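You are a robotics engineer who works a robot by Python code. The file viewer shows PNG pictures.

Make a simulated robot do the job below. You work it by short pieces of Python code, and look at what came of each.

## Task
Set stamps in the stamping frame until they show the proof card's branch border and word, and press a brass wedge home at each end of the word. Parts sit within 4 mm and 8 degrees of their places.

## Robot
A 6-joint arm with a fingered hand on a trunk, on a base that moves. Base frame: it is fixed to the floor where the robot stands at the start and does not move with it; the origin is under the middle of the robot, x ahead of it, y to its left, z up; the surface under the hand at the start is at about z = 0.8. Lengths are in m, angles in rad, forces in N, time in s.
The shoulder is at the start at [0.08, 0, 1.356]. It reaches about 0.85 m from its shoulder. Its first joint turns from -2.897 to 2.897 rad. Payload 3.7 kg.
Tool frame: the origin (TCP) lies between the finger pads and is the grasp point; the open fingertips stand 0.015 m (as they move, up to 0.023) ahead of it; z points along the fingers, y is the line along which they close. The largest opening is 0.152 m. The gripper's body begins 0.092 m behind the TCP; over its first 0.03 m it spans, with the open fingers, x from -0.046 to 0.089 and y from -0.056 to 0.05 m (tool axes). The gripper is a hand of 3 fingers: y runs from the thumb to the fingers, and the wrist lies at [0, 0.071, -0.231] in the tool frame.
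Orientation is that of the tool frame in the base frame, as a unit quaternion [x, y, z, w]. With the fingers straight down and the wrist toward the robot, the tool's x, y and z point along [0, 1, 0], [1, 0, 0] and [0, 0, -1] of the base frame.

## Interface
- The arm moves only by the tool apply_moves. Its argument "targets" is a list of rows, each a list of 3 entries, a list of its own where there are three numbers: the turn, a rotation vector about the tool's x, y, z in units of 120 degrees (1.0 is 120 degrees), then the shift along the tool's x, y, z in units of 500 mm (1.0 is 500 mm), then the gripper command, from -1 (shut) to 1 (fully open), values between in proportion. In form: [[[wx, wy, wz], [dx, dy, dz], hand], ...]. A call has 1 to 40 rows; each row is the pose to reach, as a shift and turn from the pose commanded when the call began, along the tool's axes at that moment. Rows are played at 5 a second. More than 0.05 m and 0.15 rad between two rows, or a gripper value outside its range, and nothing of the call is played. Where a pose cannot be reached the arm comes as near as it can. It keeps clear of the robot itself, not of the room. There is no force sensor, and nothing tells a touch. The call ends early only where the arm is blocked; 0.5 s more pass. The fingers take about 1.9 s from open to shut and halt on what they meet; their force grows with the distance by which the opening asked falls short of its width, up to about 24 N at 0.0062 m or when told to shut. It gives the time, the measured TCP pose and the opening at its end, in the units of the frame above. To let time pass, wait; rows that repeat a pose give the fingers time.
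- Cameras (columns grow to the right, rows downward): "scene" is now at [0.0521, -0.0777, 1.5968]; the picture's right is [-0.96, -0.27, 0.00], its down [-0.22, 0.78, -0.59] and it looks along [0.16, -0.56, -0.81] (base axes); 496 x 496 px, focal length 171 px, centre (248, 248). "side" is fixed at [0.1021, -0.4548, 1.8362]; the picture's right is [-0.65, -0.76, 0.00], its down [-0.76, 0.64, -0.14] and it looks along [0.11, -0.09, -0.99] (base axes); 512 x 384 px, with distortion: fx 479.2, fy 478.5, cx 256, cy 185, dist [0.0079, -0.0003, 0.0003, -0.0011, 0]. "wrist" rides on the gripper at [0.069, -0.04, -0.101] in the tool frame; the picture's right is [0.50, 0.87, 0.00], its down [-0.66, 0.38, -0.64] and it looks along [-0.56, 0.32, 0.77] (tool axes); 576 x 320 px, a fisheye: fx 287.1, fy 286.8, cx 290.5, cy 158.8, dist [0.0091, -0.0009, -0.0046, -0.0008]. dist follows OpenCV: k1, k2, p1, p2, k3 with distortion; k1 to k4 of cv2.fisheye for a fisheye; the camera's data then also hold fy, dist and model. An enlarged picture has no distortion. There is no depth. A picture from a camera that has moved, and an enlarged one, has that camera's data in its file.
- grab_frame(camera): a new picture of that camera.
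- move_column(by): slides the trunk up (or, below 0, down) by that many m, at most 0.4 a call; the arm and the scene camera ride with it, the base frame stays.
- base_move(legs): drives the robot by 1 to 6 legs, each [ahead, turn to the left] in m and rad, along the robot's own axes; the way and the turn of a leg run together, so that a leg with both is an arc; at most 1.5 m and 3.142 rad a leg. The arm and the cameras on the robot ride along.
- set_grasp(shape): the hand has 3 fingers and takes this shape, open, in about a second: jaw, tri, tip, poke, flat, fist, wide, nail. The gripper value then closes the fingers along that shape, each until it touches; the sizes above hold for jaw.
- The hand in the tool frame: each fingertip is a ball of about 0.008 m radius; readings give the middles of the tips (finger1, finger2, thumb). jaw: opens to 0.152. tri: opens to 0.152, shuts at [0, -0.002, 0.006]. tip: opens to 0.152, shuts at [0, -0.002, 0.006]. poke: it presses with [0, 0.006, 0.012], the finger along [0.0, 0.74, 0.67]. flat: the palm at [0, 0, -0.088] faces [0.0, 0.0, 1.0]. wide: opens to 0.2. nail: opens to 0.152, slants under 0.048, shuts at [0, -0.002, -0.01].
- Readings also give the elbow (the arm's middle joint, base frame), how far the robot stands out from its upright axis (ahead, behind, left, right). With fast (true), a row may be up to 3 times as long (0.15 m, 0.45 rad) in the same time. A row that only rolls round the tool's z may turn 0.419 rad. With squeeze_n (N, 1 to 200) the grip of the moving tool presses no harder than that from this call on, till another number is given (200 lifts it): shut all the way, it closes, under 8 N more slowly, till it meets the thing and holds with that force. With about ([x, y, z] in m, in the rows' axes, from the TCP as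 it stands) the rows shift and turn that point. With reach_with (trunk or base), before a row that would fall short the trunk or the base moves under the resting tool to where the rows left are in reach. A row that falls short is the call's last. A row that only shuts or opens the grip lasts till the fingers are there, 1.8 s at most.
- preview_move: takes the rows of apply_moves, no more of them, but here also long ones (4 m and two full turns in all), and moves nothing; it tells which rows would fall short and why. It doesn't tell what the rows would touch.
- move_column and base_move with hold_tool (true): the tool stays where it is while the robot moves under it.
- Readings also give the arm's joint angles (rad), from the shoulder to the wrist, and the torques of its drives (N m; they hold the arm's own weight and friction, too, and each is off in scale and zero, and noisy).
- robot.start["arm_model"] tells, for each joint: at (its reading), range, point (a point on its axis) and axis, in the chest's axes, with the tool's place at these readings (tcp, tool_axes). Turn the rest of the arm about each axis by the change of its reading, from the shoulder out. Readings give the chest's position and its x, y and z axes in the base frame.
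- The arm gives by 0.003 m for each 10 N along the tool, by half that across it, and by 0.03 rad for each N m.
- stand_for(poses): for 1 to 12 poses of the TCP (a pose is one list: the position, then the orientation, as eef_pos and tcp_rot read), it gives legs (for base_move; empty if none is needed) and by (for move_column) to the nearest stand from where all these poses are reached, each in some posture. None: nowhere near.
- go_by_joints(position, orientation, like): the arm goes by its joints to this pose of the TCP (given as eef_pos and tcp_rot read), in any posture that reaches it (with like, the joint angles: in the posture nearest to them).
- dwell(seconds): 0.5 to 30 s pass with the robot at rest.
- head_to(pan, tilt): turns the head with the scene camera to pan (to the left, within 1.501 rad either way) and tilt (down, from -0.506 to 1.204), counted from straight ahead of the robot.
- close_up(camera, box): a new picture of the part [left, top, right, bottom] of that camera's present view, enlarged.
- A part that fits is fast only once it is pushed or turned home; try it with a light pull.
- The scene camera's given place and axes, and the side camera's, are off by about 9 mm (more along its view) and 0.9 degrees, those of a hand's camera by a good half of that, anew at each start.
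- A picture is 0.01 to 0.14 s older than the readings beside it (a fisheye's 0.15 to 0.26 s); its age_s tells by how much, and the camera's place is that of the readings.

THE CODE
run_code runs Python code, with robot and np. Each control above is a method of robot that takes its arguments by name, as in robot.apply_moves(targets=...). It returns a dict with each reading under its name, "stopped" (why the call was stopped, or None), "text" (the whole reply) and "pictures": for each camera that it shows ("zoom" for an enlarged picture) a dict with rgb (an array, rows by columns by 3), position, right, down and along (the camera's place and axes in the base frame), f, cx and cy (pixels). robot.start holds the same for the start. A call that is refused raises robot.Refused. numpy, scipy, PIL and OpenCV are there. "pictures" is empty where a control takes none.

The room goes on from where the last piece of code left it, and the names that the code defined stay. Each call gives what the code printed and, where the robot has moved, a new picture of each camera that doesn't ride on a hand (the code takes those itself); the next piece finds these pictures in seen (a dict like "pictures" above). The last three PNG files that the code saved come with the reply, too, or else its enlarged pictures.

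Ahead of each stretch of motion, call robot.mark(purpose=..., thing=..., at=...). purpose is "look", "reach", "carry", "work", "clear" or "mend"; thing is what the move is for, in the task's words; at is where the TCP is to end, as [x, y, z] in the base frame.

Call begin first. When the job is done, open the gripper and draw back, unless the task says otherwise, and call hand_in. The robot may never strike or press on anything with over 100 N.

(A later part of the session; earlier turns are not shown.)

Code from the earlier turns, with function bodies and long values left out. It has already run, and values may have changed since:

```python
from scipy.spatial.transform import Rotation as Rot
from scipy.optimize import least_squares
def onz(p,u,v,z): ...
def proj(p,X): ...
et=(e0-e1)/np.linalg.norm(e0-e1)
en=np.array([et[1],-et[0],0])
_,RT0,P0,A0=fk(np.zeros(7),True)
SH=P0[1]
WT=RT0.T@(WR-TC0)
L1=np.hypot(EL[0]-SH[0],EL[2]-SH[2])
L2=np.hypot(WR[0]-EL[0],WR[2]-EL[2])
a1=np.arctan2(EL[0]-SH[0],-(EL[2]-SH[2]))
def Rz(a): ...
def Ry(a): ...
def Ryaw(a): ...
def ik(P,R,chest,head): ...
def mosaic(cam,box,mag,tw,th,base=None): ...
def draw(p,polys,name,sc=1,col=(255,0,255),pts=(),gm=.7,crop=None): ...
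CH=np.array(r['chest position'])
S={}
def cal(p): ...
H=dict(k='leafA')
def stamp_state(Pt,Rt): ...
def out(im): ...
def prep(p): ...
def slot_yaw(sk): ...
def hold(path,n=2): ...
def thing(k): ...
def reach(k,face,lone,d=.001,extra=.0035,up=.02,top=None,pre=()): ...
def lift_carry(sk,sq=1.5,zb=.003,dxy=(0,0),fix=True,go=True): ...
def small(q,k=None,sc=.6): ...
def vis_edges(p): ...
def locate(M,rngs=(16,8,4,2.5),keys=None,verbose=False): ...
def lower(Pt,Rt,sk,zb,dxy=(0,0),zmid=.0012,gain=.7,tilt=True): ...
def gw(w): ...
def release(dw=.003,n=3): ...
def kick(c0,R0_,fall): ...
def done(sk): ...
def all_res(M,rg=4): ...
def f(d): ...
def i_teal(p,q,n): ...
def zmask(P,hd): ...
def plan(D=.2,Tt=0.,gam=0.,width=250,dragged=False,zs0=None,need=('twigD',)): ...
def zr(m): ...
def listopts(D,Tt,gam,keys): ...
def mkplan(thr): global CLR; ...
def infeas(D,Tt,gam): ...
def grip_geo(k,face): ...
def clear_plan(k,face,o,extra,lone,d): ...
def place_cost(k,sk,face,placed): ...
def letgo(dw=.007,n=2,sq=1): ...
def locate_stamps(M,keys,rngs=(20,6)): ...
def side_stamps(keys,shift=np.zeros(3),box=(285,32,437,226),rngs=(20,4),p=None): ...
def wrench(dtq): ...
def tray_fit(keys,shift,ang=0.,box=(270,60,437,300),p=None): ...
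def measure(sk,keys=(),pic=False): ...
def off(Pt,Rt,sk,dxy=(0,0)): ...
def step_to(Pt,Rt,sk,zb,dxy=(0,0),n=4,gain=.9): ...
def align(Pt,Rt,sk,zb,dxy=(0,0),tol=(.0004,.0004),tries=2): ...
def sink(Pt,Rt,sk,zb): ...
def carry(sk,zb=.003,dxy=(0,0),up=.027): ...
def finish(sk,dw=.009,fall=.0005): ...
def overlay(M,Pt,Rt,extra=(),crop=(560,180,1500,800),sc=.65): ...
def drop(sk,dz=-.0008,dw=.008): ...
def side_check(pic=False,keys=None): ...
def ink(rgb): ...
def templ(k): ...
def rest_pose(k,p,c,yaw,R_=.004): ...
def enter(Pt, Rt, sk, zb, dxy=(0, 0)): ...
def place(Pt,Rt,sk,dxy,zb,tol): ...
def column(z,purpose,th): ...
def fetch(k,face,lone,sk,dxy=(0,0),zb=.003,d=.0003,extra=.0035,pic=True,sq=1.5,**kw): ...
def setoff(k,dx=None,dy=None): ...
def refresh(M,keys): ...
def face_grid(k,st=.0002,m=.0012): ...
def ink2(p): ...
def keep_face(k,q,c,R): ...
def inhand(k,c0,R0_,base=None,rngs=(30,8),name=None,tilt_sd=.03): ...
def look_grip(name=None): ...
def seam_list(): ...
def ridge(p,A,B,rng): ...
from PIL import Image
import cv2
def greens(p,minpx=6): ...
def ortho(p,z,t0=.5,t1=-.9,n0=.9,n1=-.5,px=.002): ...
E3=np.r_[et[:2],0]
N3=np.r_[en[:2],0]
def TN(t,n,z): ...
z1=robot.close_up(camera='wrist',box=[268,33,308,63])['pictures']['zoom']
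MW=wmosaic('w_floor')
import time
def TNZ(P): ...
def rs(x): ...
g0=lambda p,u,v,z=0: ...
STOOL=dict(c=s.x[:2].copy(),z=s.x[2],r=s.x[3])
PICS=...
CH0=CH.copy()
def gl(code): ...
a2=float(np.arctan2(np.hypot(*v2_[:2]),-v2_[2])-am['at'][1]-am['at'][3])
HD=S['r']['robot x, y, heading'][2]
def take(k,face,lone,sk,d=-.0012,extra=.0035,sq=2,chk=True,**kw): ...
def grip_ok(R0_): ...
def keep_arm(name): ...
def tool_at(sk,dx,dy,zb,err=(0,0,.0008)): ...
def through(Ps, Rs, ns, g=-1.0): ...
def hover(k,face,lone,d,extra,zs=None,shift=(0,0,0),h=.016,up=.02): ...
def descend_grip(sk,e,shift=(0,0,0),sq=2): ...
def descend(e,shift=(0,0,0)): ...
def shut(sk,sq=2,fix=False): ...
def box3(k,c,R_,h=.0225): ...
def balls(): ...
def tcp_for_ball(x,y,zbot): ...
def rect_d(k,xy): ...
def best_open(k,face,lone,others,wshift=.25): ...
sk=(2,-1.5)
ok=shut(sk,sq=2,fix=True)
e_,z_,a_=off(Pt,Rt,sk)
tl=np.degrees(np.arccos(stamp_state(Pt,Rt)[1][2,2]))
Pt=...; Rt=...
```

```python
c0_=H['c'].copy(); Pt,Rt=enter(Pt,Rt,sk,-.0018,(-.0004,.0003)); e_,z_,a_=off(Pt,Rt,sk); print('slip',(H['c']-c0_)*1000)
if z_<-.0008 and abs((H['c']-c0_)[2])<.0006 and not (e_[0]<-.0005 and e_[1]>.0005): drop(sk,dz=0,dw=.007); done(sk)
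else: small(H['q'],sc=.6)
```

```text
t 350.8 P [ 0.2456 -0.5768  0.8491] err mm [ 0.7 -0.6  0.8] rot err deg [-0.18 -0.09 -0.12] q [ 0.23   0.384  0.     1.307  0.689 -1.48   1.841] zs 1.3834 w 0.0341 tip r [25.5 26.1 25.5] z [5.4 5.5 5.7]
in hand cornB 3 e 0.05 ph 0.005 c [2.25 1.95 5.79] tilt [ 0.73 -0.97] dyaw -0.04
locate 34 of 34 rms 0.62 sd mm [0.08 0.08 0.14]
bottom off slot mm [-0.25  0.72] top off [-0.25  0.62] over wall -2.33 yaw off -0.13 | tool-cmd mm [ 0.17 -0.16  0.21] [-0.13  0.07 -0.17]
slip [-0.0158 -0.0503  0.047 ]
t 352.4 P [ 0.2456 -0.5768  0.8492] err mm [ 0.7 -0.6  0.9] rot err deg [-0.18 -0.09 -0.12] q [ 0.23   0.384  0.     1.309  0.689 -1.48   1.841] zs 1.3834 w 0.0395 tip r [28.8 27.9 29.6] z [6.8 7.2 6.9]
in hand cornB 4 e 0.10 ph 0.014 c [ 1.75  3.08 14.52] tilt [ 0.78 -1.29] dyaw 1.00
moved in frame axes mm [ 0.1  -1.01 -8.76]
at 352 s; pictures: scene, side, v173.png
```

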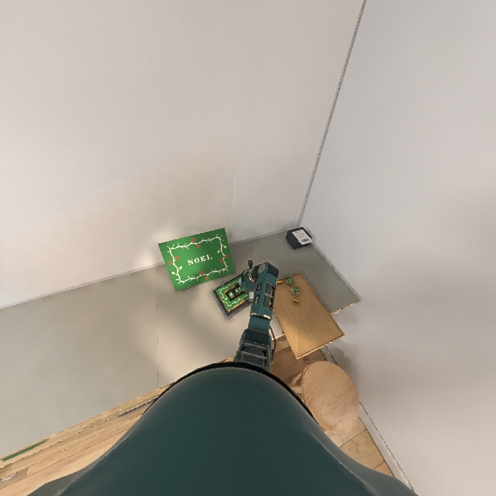

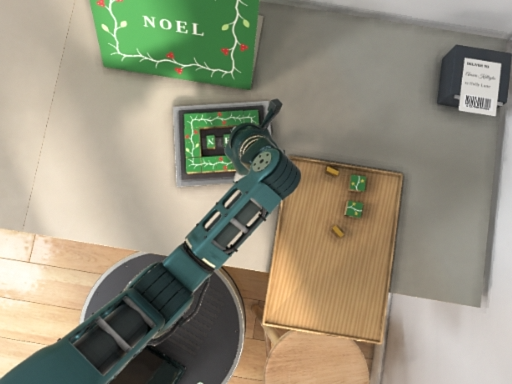

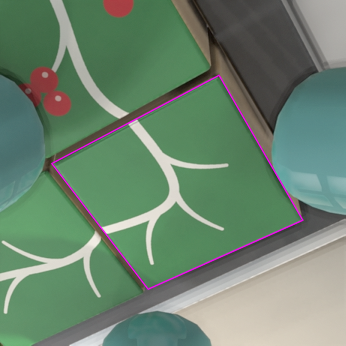

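```python
pS=mosaic('side',[236,284,316,384],6,80,100); pC=mosaic('scene',[270,335,350,415],6,80,80)
def gridpic(p,sc=2):
    im=cv2.resize(p['rgb'],None,fx=sc,fy=sc,interpolation=cv2.INTER_CUBIC); im=(255*(im/255.)**.7).astype(np.uint8); return im
Image.fromarray(gridpic(pS,2)).save('g1.png'); Image.fromarray(gridpic(pC,2)).save('g2.png')
cr=MW['rgb'][230:480,900:1350]; Image.fromarray(gridpic({'rgb':cr},3)).save('g3.png'); print(pS['rgb'].shape,pC['rgb'].shape)
```

```text
(600, 480, 3) (480, 480, 3)
at 352 s; pictures: g1.png, g2.png, g3.png
```

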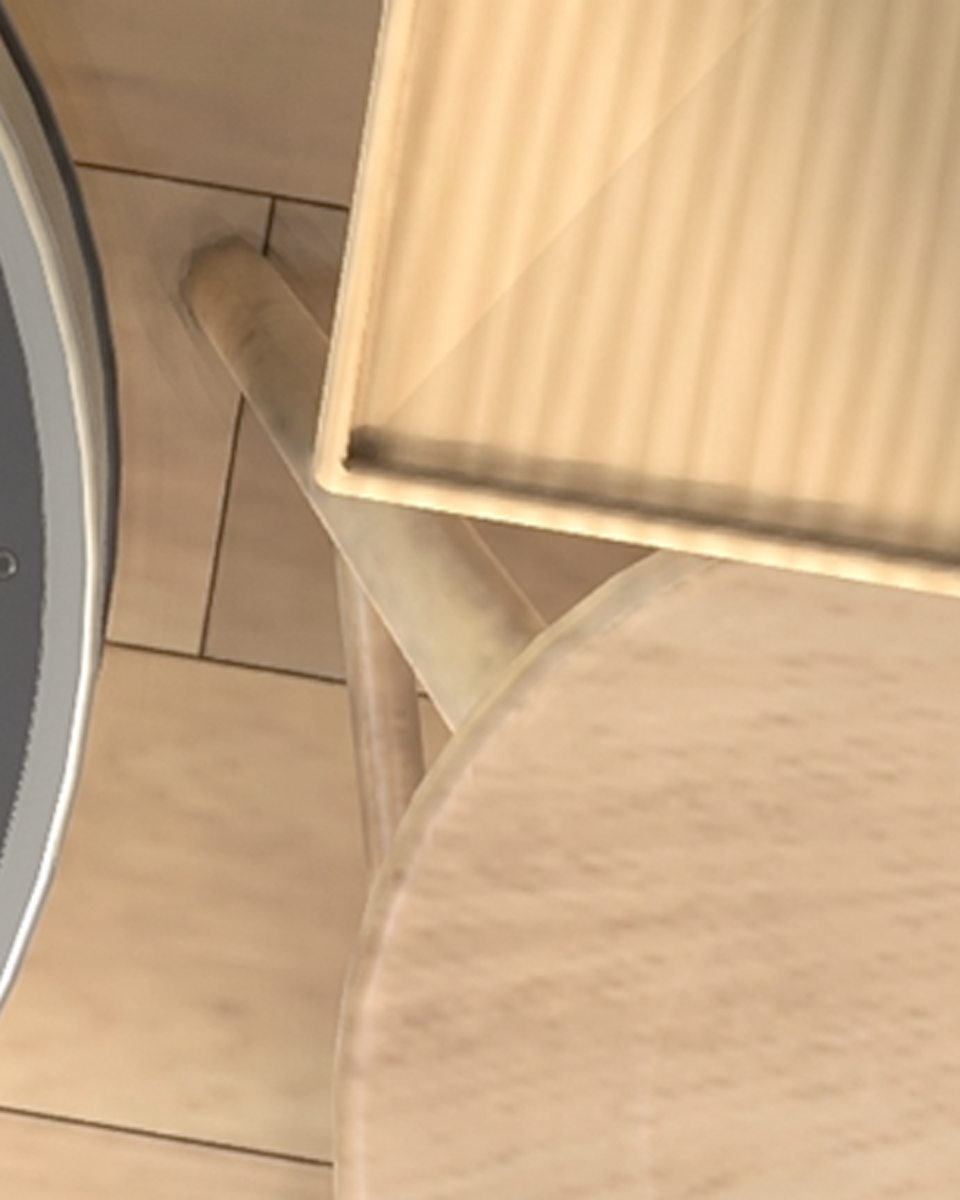

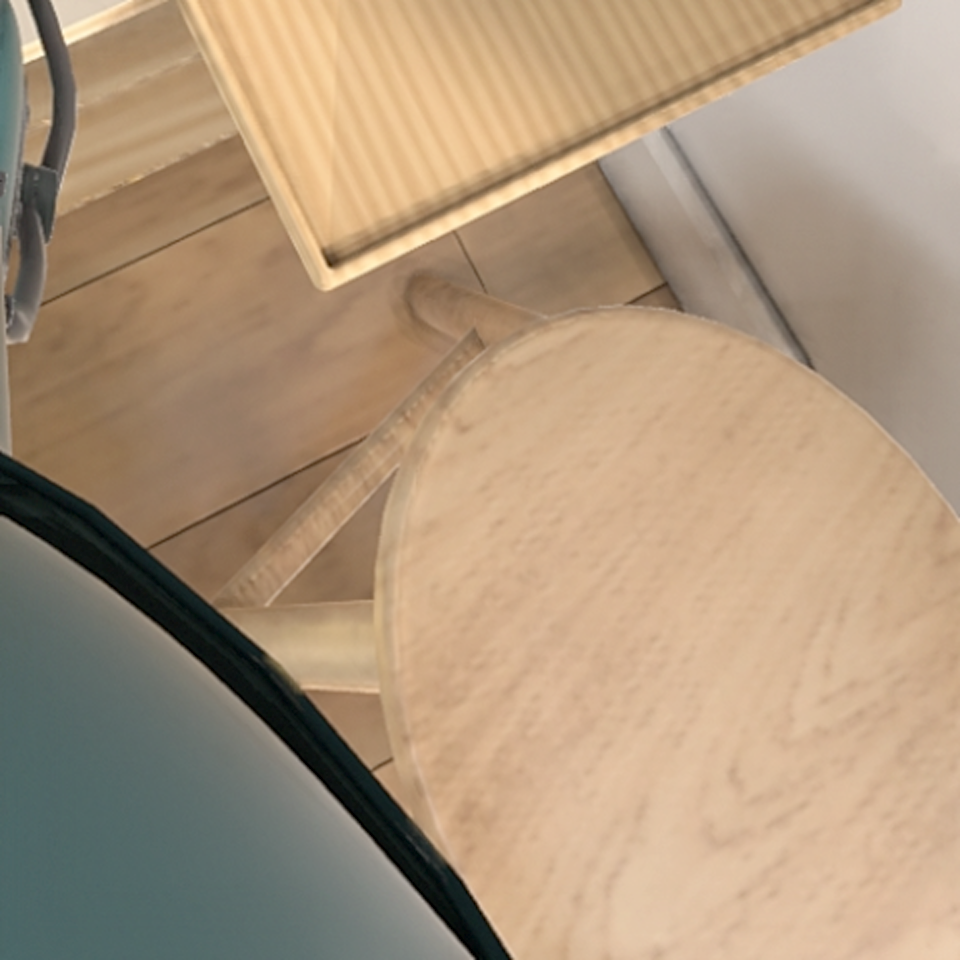

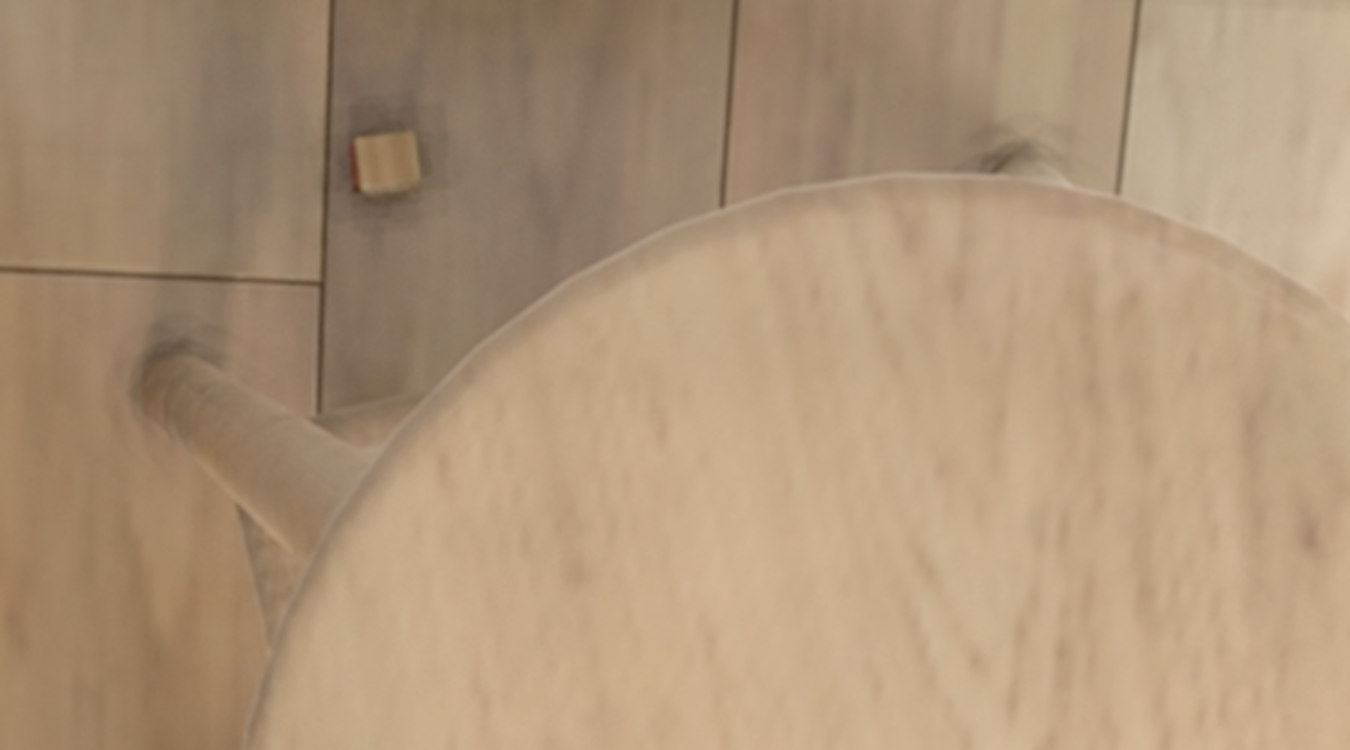

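```python
def W3(v): v=np.asarray(v,float); return v[...,0:1]*E3+v[...,1:2]*N3+v[...,2:3]*np.array([0,0,1.])
def raytn(p,u,v):
    o=np.array(p['position']); d_=np.array(p['along'])+np.array(p['right'])*(u-p['cx'])/p['f']+np.array(p['down'])*(v-p['cy'])/p['f']; return TNZ(o),TNZ(d_/np.linalg.norm(d_))
def stool_parts(x):
    ct,cn,ph,R0,R1,r0,r1,zr,rr=x[:9]; legs=[]
    for i in range(4):
        u=np.array([np.cos(ph+i*np.pi/2),np.sin(ph+i*np.pi/2),0]); c=np.array([ct,cn,0]); legs.append((c+R0*u,c+R1*u+[0,0,.41]))
    pr=[l[0]+(l[1]-l[0])*zr/.41 for l in legs]; rungs=[(pr[i],pr[(i+1)%4]) for i in range(4)]
    return legs,rungs
def linegap(o,d_,A,B):
    u=B-A; n_=np.cross(d_,u); s_=np.dot(np.cross(A-o,d_)*-1,n_)/np.dot(n_,n_); s_=np.dot(np.cross(A-o,d_),n_)/np.dot(n_,n_); return abs(np.dot(A-o,n_))/np.linalg.norm(n_),s_
cS,cC=cal(pS),cal(pC); cw_=cal(MW)
OB=[]
for uv in [(187,290),(240,390),(335,545),(455,730),(265,255),(328,338),(465,520),(545,622)]: OB.append(('l',0,raytn(cS,uv[0]/2,uv[1]/2)))
for uv in [(336,550),(347,680),(368,870),(416,690),(423,770)]: OB.append(('r',3,raytn(cS,uv[0]/2,uv[1]/2)))
for uv in [(270,605),(372,600),(302,690),(378,692)]: OB.append(('l',0,raytn(cC,uv[0]/2,uv[1]/2)))
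for uv in [(430,273),(545,318),(410,310),(455,342)]: OB.append(('l',1,raytn(cC,uv[0]/2,uv[1]/2)))
for uv in [(215,600),(475,330),(268,603),(398,468)]: OB.append(('r',0,raytn(cC,uv[0]/2,uv[1]/2)))
m3=lambda uv:raytn(cw_,900+uv[0]/3,230+uv[1]/3)
for uv in [(205,360),(315,420),(370,450),(150,420),(240,505),(305,560)]: OB.append(('l',1,m3(uv)))
for uv in [(318,415),(420,394),(375,447)]: OB.append(('r',1,m3(uv)))
for uv in [(238,508),(270,645)]: OB.append(('r',0,m3(uv)))
FT=[(0,TNZ(onz(cS,225/2,278/2,0))),(1,TNZ(onz(cw_,900+178/3,230+385/3,0))),(2,TNZ(onz(cw_,900+1020/3,230+180/3,0)))]
def rst(x):
    legs,rungs=stool_parts(x); o=[]
    for kind,i,(o_,d_) in OB:
        A,B=(legs if kind=='l' else rungs)[i]; g_,s_=linegap(o_,d_,A,B); o.append(g_-(x[5]+(x[6]-x[5])*np.clip(s_,0,1) if kind=='l' else x[8]))
    for i,f in FT: o+=list((legs[i][0]-f)[:2])
    o+=list((x[:2]-STOOL['c'])*.5); return np.array(o)
best=None
for R1_0 in (.08,.1,.12):
  for zr0 in (.1,.15,.2):
    s_=least_squares(rst,[-.448,.089,np.radians(30.6),.22,R1_0,.013,.02,zr0,.01],loss='soft_l1',f_scale=.003)
    if best is None or s_.cost<best.cost: best=s_
XS=best.x; print(XS.round(4),np.degrees(XS[2]),(rst(XS)*1000).round(0)); print([np.round(l[0],3) for l in stool_parts(XS)[0]])
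```

```text
[-0.4506  0.09    0.5264  0.2184  0.1074  0.0138  0.0184  0.1621  0.0084] 30.16315071424065 [-2.  1.  2.  1.  1. -0. -2. -2. -2. -1. -1.  3.  3. -0. -1.  1.  0. -1.  0. -0.  3.  3.  2. -2. -0.  0.  0.  1. -0.  0. -1. -2. -3. -2.  2.  2. -1. -2.  1.  2.  3.  1.
 -1.  1.]
[array([-0.262,  0.2  ,  0.   ]), array([-0.56 ,  0.279,  0.   ]), array([-0.639, -0.02 ,  0.   ]), array([-0.341, -0.099,  0.   ])]
at 352 s; pictures: none, as the robot has not moved
```

```python
def frames(q,ch,hd):
    R0=Rz(hd); p1=ch+R0@SH; R1=R0@Rz(-q[0]); R2=R1@Ry(-q[1]); p4=p1+R2@[L1*np.sin(a1),0,-L1*np.cos(a1)]; R4=R2@Ry(-q[3])
    pw=p4+R4@[L2*np.sin(a2),0,-L2*np.cos(a2)]; R5=R4@Rz(-q[4]); R6=R5@Ry(-q[5]); R7=R6@Rz(-q[6]); Rt_=R7@RT0; pt=pw-Rt_@WT
    return dict(chest=(ch,R0),pan=(p1,R1),upper=(p1,R2),elbow=(p4,R4),fore=(pw,R5),wrist=(pw,R6),hand=(pw,R7),tool=(pt,Rt_))
F_=frames(S['q'],CH,HD); print(F_['tool'][0],S['P'],F_['elbow'][0],S['r']['elbow'],np.round(F_['tool'][1].T@S['R'],3),WT,np.round(RT0,3))
for nm in ('s3','s5','s4'):
    print(nm,PICS[nm][1])
out(draw(PICS['s3'][0],[],None,1.3)); out(draw(PICS['s5'][0],[],None,1.3)); out(draw(PICS['s6'][0],[],None,1.3))
```

```text
[ 0.2443 -0.5764  0.8482] [ 0.2456 -0.5768  0.8492] [ 0.1391 -0.2997  1.0801] [0.1363, -0.2991, 1.0791] [[ 1.    -0.    -0.   ]
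 [ 0.     1.    -0.002]
 [ 0.     0.002  1.   ]] [ 0.0001  0.0707 -0.2306] [[-0.     0.766  0.643]
 [ 1.     0.    -0.   ]
 [-0.     0.643 -0.766]]
s3 [ 0.728  0.298  0.     1.354  0.244 -0.993  2.752]
s5 [ 0.794  0.738  0.     1.086  0.572 -1.421  2.185]
s4 [ 0.382  0.689  0.     0.667  0.717 -1.299  1.562]
at 352 s; pictures: v174.png, v175.png, v176.png
```

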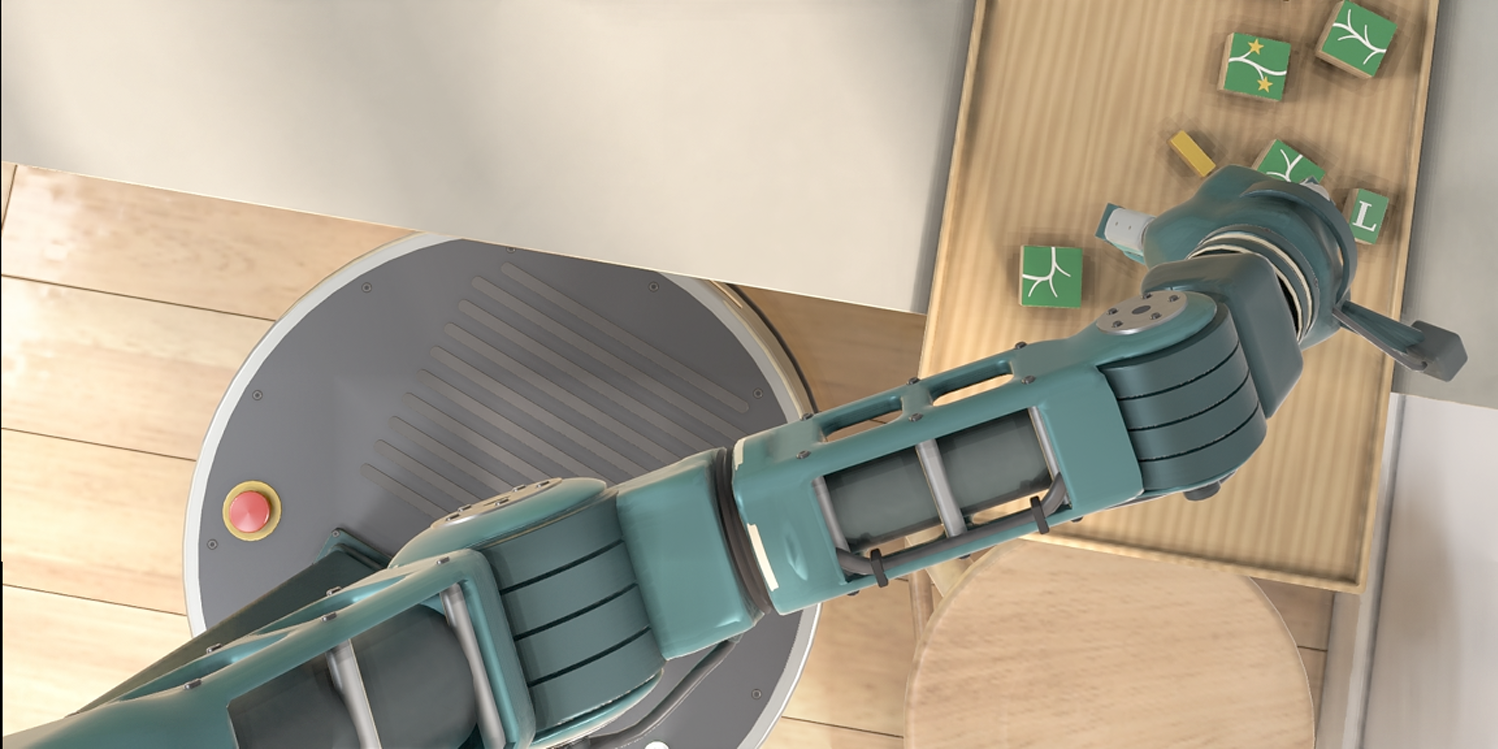

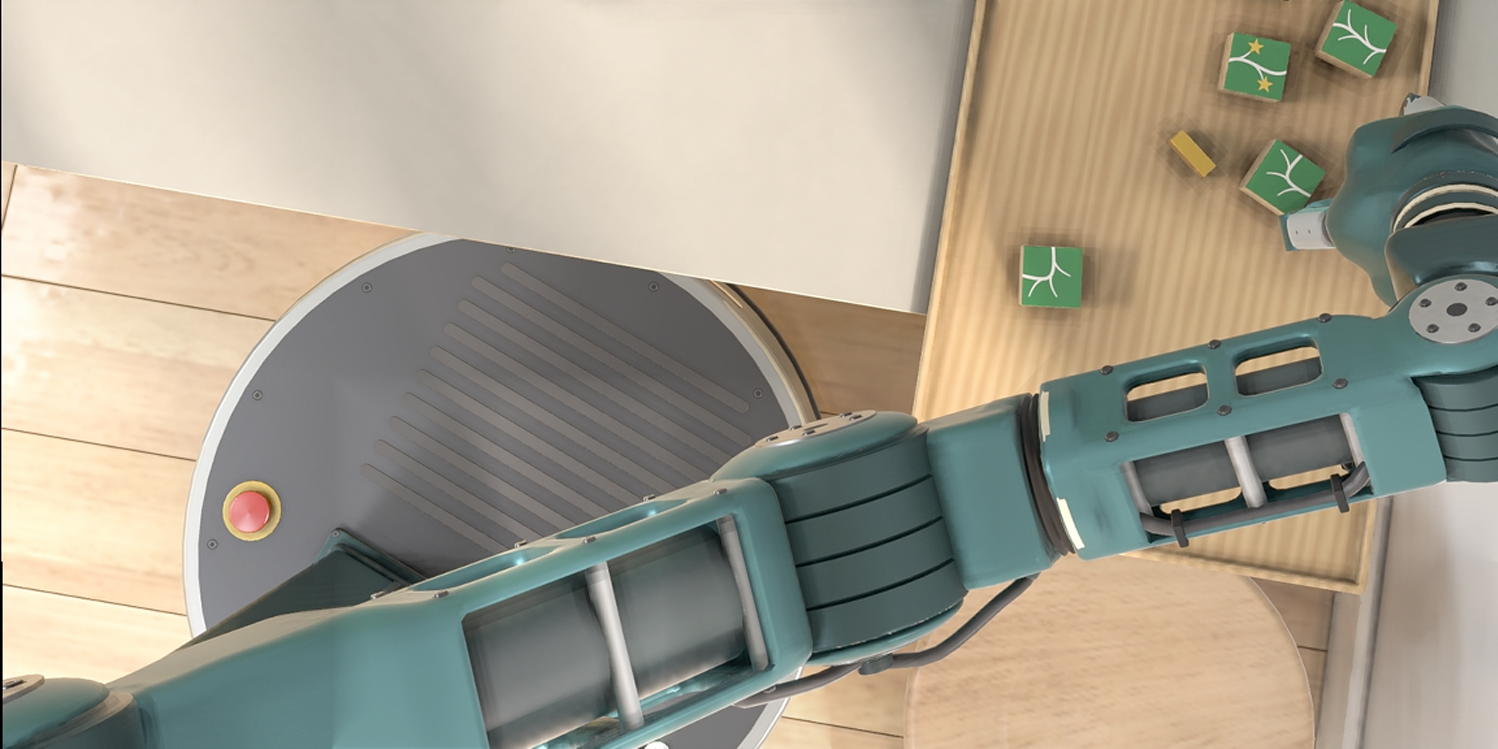

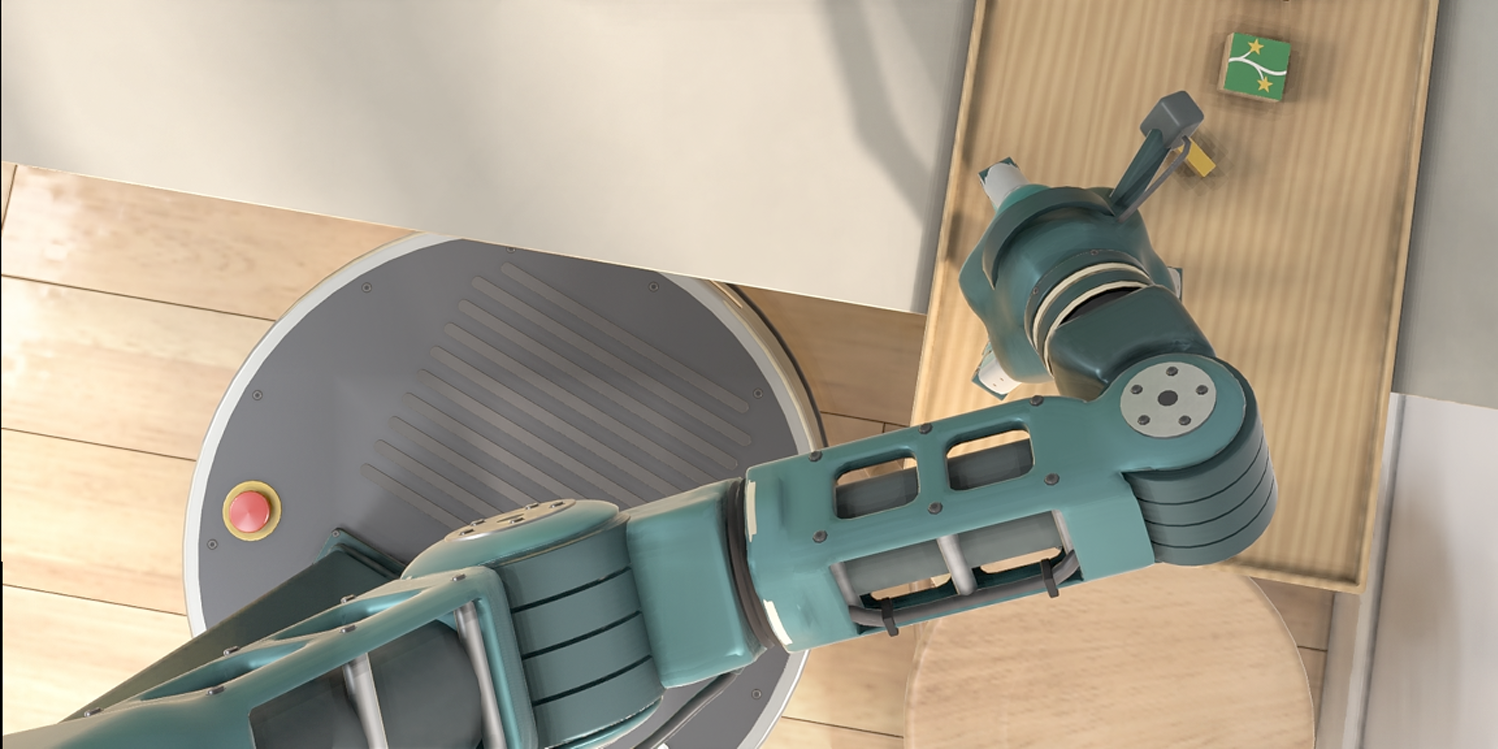

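```python
def boxp(c,h,n=3):
    g_=[np.linspace(-h[i],h[i],max(2,int(2*h[i]/.012)+1)) for i in range(3)]; P_=np.array(np.meshgrid(*g_)).reshape(3,-1).T
    m=(np.abs(np.abs(P_)-h)<1e-9).any(1); return P_[m]+c
def cylp(c,r,hl,ax_):
    t=np.linspace(0,2*np.pi,20,endpoint=False); o=[]
    for s_ in np.linspace(-hl,hl,max(2,int(2*hl/.012)+1)):
        for rr in ((r,r/2) if abs(abs(s_)-hl)<1e-9 else (r,)):
            v=np.c_[rr*np.cos(t),rr*np.sin(t),np.full(20,s_)]; o.append(v[:,[0,2,1]] if ax_==1 else v)
    return np.vstack(o)+c
def sphp(c,r,n=120):
    i=np.arange(n)+.5; ph=np.arccos(1-2*i/n); th=np.pi*(1+5**.5)*i; return np.c_[np.cos(th)*np.sin(ph),np.sin(th)*np.sin(ph),np.cos(ph)]*r+c
def capp(A,B,r):
    A,B=np.array(A,float),np.array(B,float); return np.vstack([sphp(A+(B-A)*s_,r,24) for s_ in np.linspace(0,1,max(2,int(np.linalg.norm(B-A)/.012)+1))])
def fingers(r_):
    o=[]
    for an in (30,150,270):
        u=np.array([np.cos(np.radians(an)),np.sin(np.radians(an)),0]); z=np.array([0,0,1.]); kn=u*(.5*r_+.031)+z*-.043
        o.append(np.vstack([capp(u*r_+z*.004,u*(r_+.004)+z*-.018,.0107),capp(u*(r_+.004)+z*-.018,kn,.011),capp(kn,u*.034+z*-.092,.012)]))
    return o
def robot_parts(r_=.03):
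    return [('upper','upper',boxp([0,0,-.16],np.array([.038,.040,.14]))),('elbow','elbow',cylp([0,0,0],.045,.042,1)),('elbow2','elbow',boxp([-.035,0,-.05],np.array([.032,.032,.028]))),
     ('fore','fore',boxp([0,0,.10],np.array([.028,.028,.075]))),('wrist','fore',cylp([0,0,0],.033,.035,1)),('wlink','wrist',boxp([0,0,-.04],np.array([.027,.027,.022]))),('collar','wrist',cylp([0,0,-.08],.036,.018,2)),
     ('palm','tool',np.vstack([cylp([0,0,-.108],.050,.018,2),sphp([0,0,-.125],.048)])),('cam','tool',np.vstack([sphp([.077,-.045,-.112],.019,40),capp([.077,-.045,-.112],[.035,-.02,-.125],.009)]))]+[('f%d'%i,'tool',f) for i,f in enumerate(fingers(r_))]
def draw_model(p,q,ch,hd,r_=.028,sc=1.3,extra=()):
    F_=frames(q,ch,hd); pc=cal(p); im=cv2.resize(p['rgb'],None,fx=sc,fy=sc); im=(255*(im/255.)**.7).astype(np.uint8)
    for nm,fr,pts in robot_parts(r_):
        X=F_[fr][0]+pts@F_[fr][1].T
        if ((X-pc['position'])@pc['along']).min()<.03: continue
        uv=np.array(proj(pc,X)); uv=uv.T if uv.shape[0]==2 else uv
        cv2.polylines(im,[cv2.convexHull((uv[:,:2]*sc).astype(np.float32)).astype(np.int32)],True,(255,0,255),1)
    return Image.fromarray(im)
draw_model(*PICS['s3'],HD).save('m1.png'); draw_model(*PICS['s6'],HD).save('m2.png'); draw_model(PICS['b2'][0],PICS['b2'][1],CH0,HD,r_=.073,sc=1.2).save('m3.png')
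```

```text
at 352 s; pictures: m1.png, m2.png, m3.png
```

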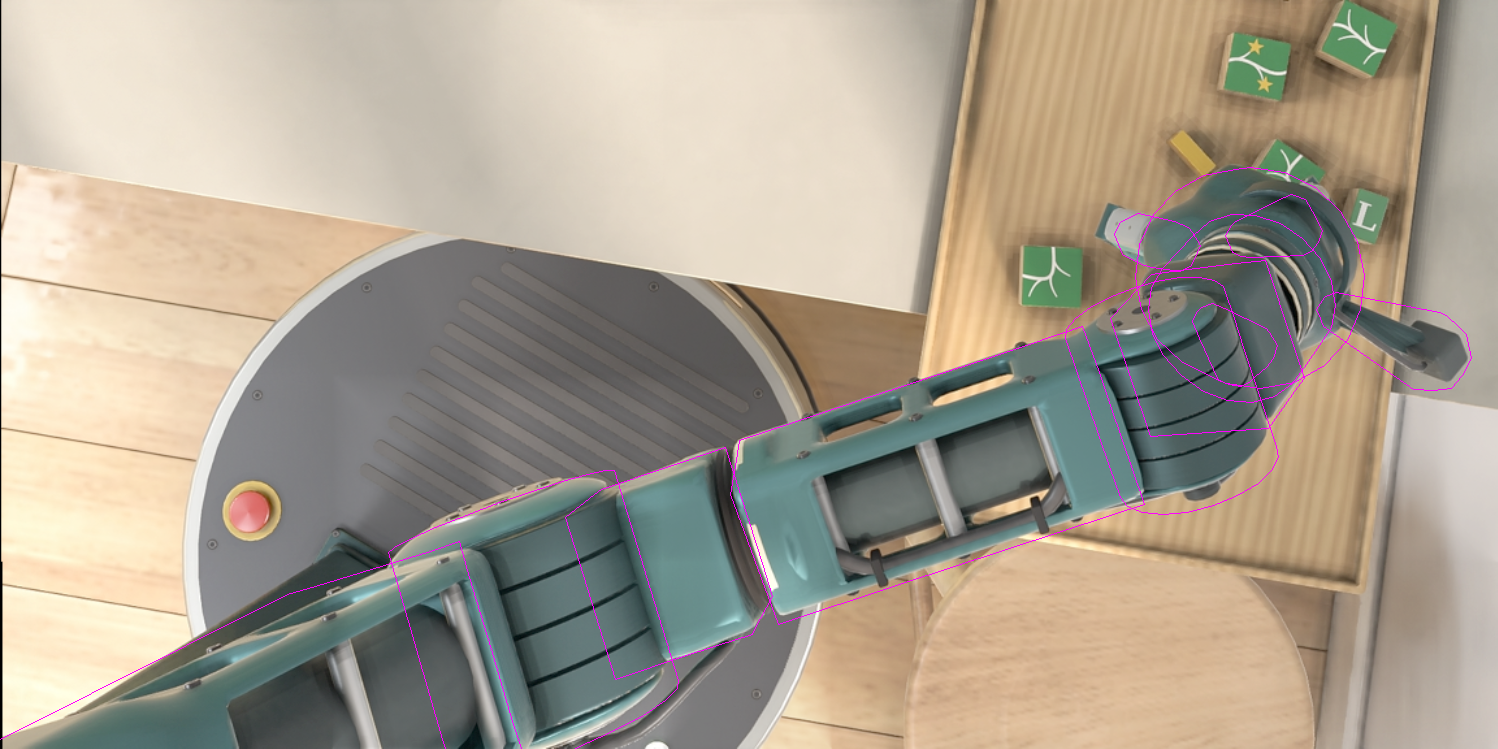

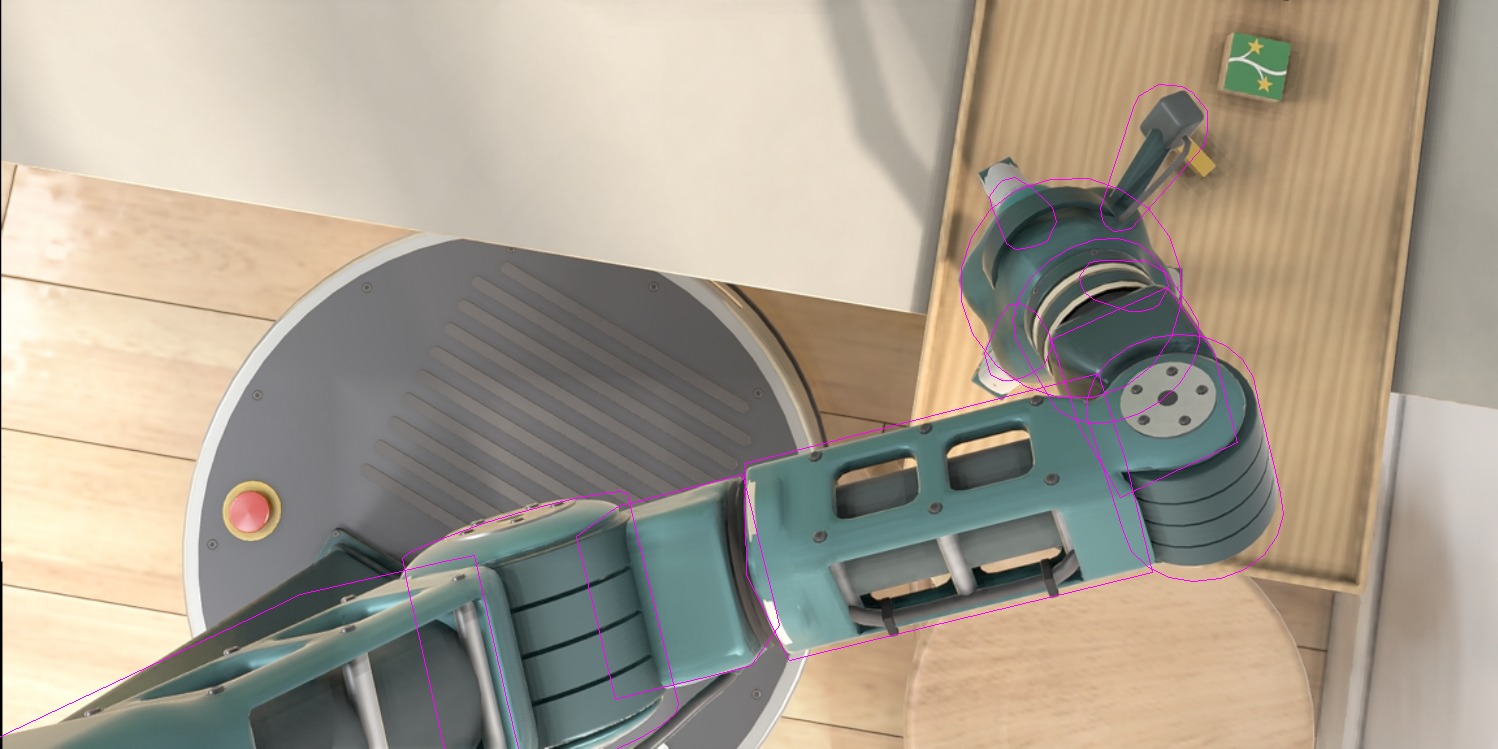

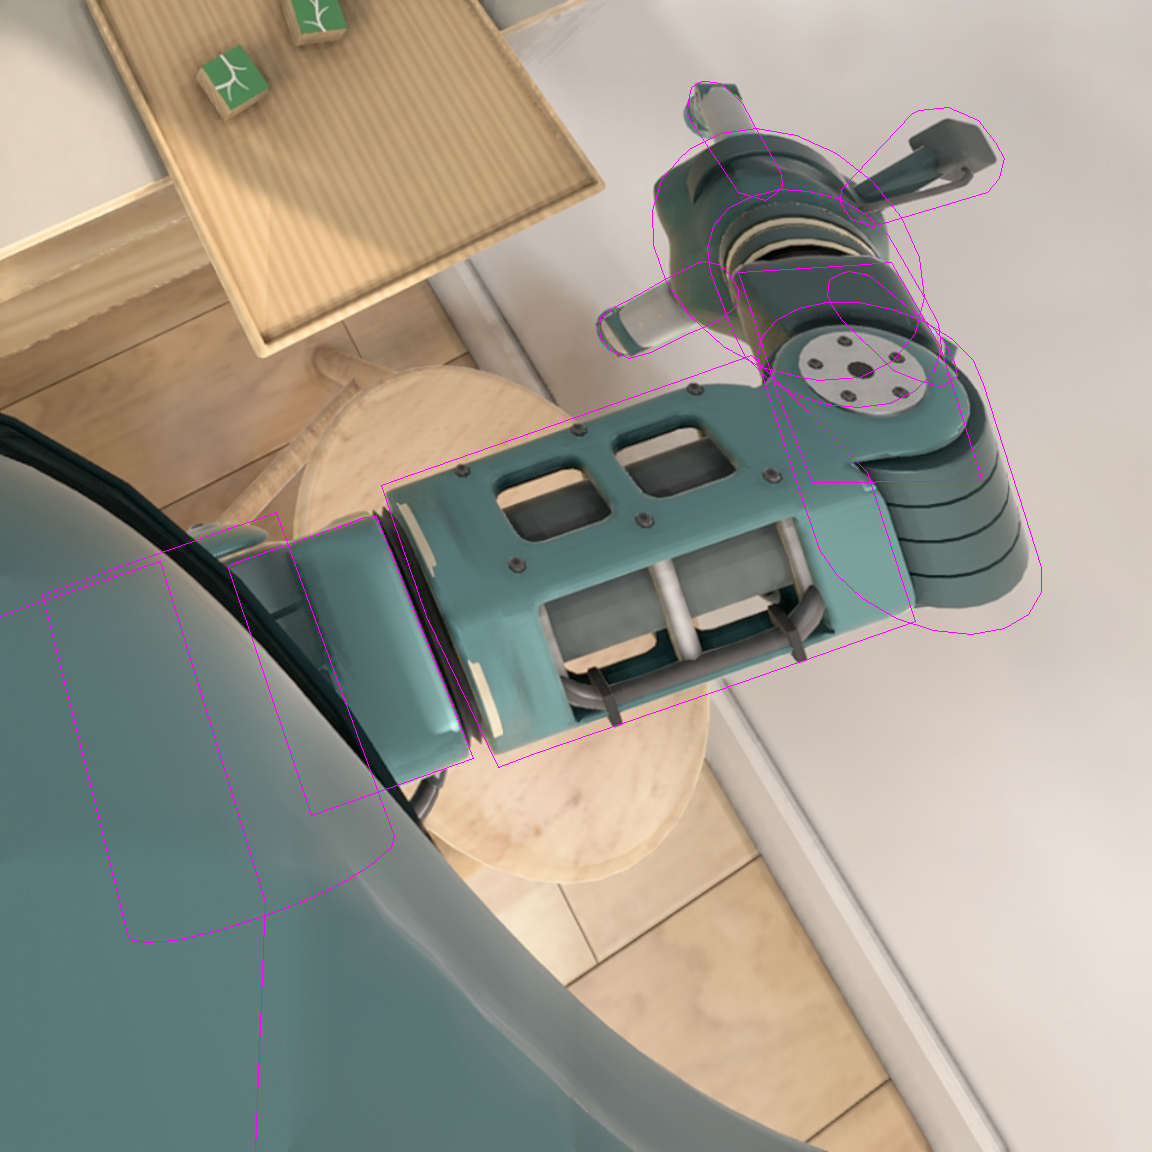

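```python
z1['cam']='wrist'; cz=cal(z1)
for zz in (.0165,.0258):
    Cc=np.array([TNZ(onz(cz,u/2,v/2,zz)) for u,v in ((537,551),(630,541),(640,628),(545,637))]); print(zz,Cc.round(4),np.linalg.norm(np.diff(np.vstack([Cc,Cc[:1]]),axis=0),axis=1).round(4))
print(robot.start['stands out'], robot.start['trunk travel left (down, up)'], robot.start['chest position'])
print('skirting foot',[TNZ(onz(cz,u/2,v/2,0)).round(3) for u,v in ((0,186),(502,210),(1148,238))])
for zz in (.06,.08,.1,.12): print('skirting top',zz,[TNZ(onz(cz,u/2,v/2,zz)).round(3) for u,v in ((0,88),(0,20))],TNZ(onz(cC,668/2,130/2,zz)).round(3),TNZ(onz(cC,645/2,140/2,zz)).round(3))
print('wall at bench', [TNZ(onz(cal(PICS['a'][0]),u,v,.806)).round(3) for u,v in ((1443,920),(1510,130))])
```

```text
0.0165 [[-0.6457  0.2166  0.0165]
 [-0.6485  0.1964  0.0165]
 [-0.6309  0.1936  0.0165]
 [-0.6282  0.2143  0.0165]] [0.0204 0.0178 0.0209 0.0176]
0.0258 [[-0.6446  0.2165  0.0258]
 [-0.6474  0.1965  0.0258]
 [-0.63    0.1937  0.0258]
 [-0.6274  0.2143  0.0258]] [0.0202 0.0177 0.0207 0.0174]
[0.641, 0.268, 0.304, 0.404] [-0.717, 0.123] [0.0005, -0.0004, 1.3566]
skirting foot [array([-0.717,  0.335,  0.   ]), array([-0.716,  0.226,  0.   ]), array([-0.716,  0.086,  0.   ])]
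skirting top 0.06 [array([-0.724,  0.328,  0.06 ]), array([-0.736,  0.328,  0.06 ])] [-0.748  0.298  0.06 ] [-0.73   0.299  0.06 ]
skirting top 0.08 [array([-0.72 ,  0.325,  0.08 ]), array([-0.732,  0.325,  0.08 ])] [-0.739  0.297  0.08 ] [-0.721  0.298  0.08 ]
skirting top 0.1 [array([-0.716,  0.323,  0.1  ]), array([-0.728,  0.323,  0.1  ])] [-0.73   0.296  0.1  ] [-0.712  0.297  0.1  ]
skirting top 0.12 [array([-0.712,  0.32 ,  0.12 ]), array([-0.724,  0.32 ,  0.12 ])] [-0.721  0.295  0.12 ] [-0.703  0.296  0.12 ]
wall at bench [array([-0.71 ,  0.37 ,  0.806]), array([-0.705,  0.954,  0.806])]
at 352 s; pictures: none, as the robot has not moved
```

```python
from scipy.optimize import minimize
OF=dict(c=np.array([-.6374,.2055,0.]),ax=np.array([.139,.990]))   # t,n ; ax = from green face to rubber
MT=np.array([E3,N3,[0,0,1.]])
def fingers(r_):
    o=[]
    for an in (30,150,270):
        u=np.array([np.cos(np.radians(an)),np.sin(np.radians(an)),0]); z=np.array([0,0,1.]); kn=u*(.38*r_+.041)+z*-.043
        o.append(np.vstack([capp(u*r_+z*.004,u*(r_+.006)+z*-.018,.0107),capp(u*(r_+.006)+z*-.018,kn,.011),capp(kn,u*.034+z*-.092,.012)]))
    return o
ENV=dict(xs=XS.copy(),wall=-.728,skirt=-.716,seat=.149)
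def segd(X,A,B,r0,r1):
    u=B-A; s_=np.clip((X-A)@u/(u@u),0,1); return np.linalg.norm(X-A-s_[:,None]*u,axis=1)-(r0+(r1-r0)*s_)
def boxd(X,lo,hi):
    q_=np.maximum(np.array(lo)-X,X-np.array(hi)); return np.linalg.norm(np.maximum(q_,0),axis=1)+np.minimum(q_.max(1),0)
def cyld(X,c,r_,z0,z1_):
    q_=np.c_[np.hypot(X[:,0]-c[0],X[:,1]-c[1])-r_,np.maximum(z0-X[:,2],X[:,2]-z1_)]; return np.linalg.norm(np.maximum(q_,0),axis=1)+np.minimum(q_.max(1),0)
def env_d(X):
    x=ENV['xs']; legs,rungs=stool_parts(x); D={}
    D['seat']=cyld(X,x[:2],ENV['seat'],.408,.447)
    D['leg']=np.min([segd(X,A,B,x[5]+.001,x[6]+.001) for A,B in legs],axis=0); D['rung']=np.min([segd(X,A,B,.009,.009) for A,B in rungs],axis=0)
    D['wall']=np.minimum(X[:,0]-ENV['wall'],boxd(X,[-2,-3,-1],[ENV['skirt'],3,.105]))
    D['bench']=np.minimum(np.minimum(boxd(X,[-2,.39,-1],[3,2,.8]),boxd(X,[-2,.364,.77],[3,2,.808])),boxd(X,[-.516,.262,.80],[-.262,.63,.815]))
    return D
PARTS={}
def get_parts(r_):
    key=round(r_,3)
    if key not in PARTS:
        pr=robot_parts(key); PARTS[key]=(pr,np.concatenate([[i]*len(x[2]) for i,x in enumerate(pr)]))
    return PARTS[key]
def arm_clear(q,ch,hd,r_=.026,detail=False):
    pr,idx=get_parts(r_); F_=frames(q,ch,hd); X=np.vstack([F_[fr][0]+pts@F_[fr][1].T for nm,fr,pts in pr])@MT.T; D=env_d(X)
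    D['base']=cyld(X,MT@ch,.27,0,.31); fl=X[:,2].copy(); fl[idx>=9]+=.012; D['floor']=fl
    if not detail: return min(v.min() for v in D.values())
    return {k:(round(v.min()*1000,1),pr[idx[v.argmin()]][0]) for k,v in D.items()}
BASEP=cylp([0,0,.16],.268,.14,2); BASEP=np.vstack([np.c_[.268*np.cos(t),.268*np.sin(t),np.full(len(t),z)] for t in [np.linspace(0,2*np.pi,120,endpoint=False)] for z in (.02,.08,.16,.28)])
def base_clear(tn_,detail=False):
    D=env_d(BASEP+[tn_[0],tn_[1],0]); return {k:round(v.min()*1000,1) for k,v in D.items()} if detail else min(v.min() for v in D.values())
print(base_clear(TNZ(CH),True),arm_clear(S['q'],CH,HD,detail=True))
ang_n=np.arctan2(en[1],en[0]); ang_t=np.arctan2(et[1],et[0]); print(np.degrees([ang_t,ang_n]))
axw=W3([*OF['ax'],0]); aO=np.arctan2(axw[1],axw[0])
def tool_R(j,dyaw,tx,ty):   # j: 0..5 multiples of 60 deg of tool y from the stamp axis; tilt about t and n
    return Rot.from_rotvec(tx*E3+ty*N3).as_matrix()@Ryaw(aO+j*np.pi/3+dyaw)
def score(x,j,br,zg=.021,detail=False):
    bt,bn,hd,zs,dyaw,tx,ty=x; ch=W3([bt,bn,max(zs,.64)]); R_=tool_R(j,dyaw,tx,ty); P_=W3(OF['c']+[0,0,zg])
    w=P_+R_@WT-(ch+Rz(hd)@SH); over=np.linalg.norm(w)-.6045
    pen=max(0,np.hypot(tx,ty)-np.radians(TILT))*1+max(0,abs(dyaw)-np.radians(4))+max(0,.64-zs)+max(0,.008-base_clear([bt,bn]))*3
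    if over>0: return -.05-over*3-pen
    sols=[s_ for s_ in ik(P_,R_,ch,hd) if s_[0][3]>.2355 and (s_[0][5]<0)==(br==0)]
    if not sols: return -.08-pen
    if detail: return sols[0][0].round(2),round(sols[0][1],2),arm_clear(sols[0][0],ch,hd,detail=True),base_clear([bt,bn],True)
    return arm_clear(sols[0][0],ch,hd)-pen
TILT=12; rng=np.random.default_rng(0); RES=[]; t0=time.time()
for st in ([-.435,-.375],[-.06,-.01]):
  for j in range(6):
    for br in (0,1):
        d_=W3([OF['c'][0]-st[0],OF['c'][1]-st[1],0]); hd0=np.arctan2(d_[1],d_[0]); c=[]
        for i in range(60):
            x=np.r_[st,hd0+rng.normal()*.2,.64,0,rng.normal(size=2)*.15]; c.append((score(x,j,br),i,x))
        c.sort(reverse=True)
        if c[0][0]<-.075: continue
        o=minimize(lambda x:-score(x,j,br),c[0][2],method='Nelder-Mead',options=dict(maxfev=350,initial_simplex=np.vstack([c[0][2],c[0][2]+np.diag([.01,.01,.2,.005,.03,.05,.05])])))
        RES.append((-o.fun,j,br,o.x)); print(st,j,br,round(-o.fun*1000,1),o.x.round(3),round(time.time()-t0))
```

```text
{'seat': np.float64(142.1), 'leg': np.float64(23.7), 'rung': np.float64(57.4), 'wall': np.float64(475.7), 'bench': np.float64(11.9)} {'seat': (np.float64(554.0), 'f1'), 'leg': (np.float64(603.6), 'f1'), 'rung': (np.float64(776.7), 'f1'), 'wall': (np.float64(441.9), 'wrist'), 'bench': (np.float64(25.4), 'f1'), 'base': (np.float64(573.2), 'f1'), 'floor': (np.float64(845.4), 'f1')}
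[ 40.7766 -49.2234]
[-0.435, -0.375] 2 0 -11.5 [-0.433 -0.372 -1.343  0.64   0.024 -0.132 -0.116] 3
[-0.435, -0.375] 2 1 -3.1 [-0.44  -0.368 -0.818  0.64  -0.007 -0.126 -0.152] 6
[-0.435, -0.375] 3 0 -0.3 [-0.44  -0.38  -1.27   0.644  0.07  -0.203  0.053] 8
[-0.435, -0.375] 3 1 -11.3 [-0.428 -0.374 -1.013  0.64  -0.028 -0.128 -0.095] 11
[-0.06, -0.01] 1 0 -17.5 [-0.056 -0.013 -2.208  0.642  0.015 -0.11  -0.178] 14
[-0.06, -0.01] 1 1 -16.8 [-0.05  -0.01  -1.897  0.64   0.    -0.11  -0.165] 17
[-0.06, -0.01] 2 0 -1.1 [-0.058 -0.021 -2.112  0.64   0.011 -0.019 -0.184] 20
[-0.06, -0.01] 2 1 -1.3 [-0.055 -0.012 -2.206  0.64   0.016 -0.024 -0.181] 22
at 352 s; pictures: none, as the robot has not moved
```

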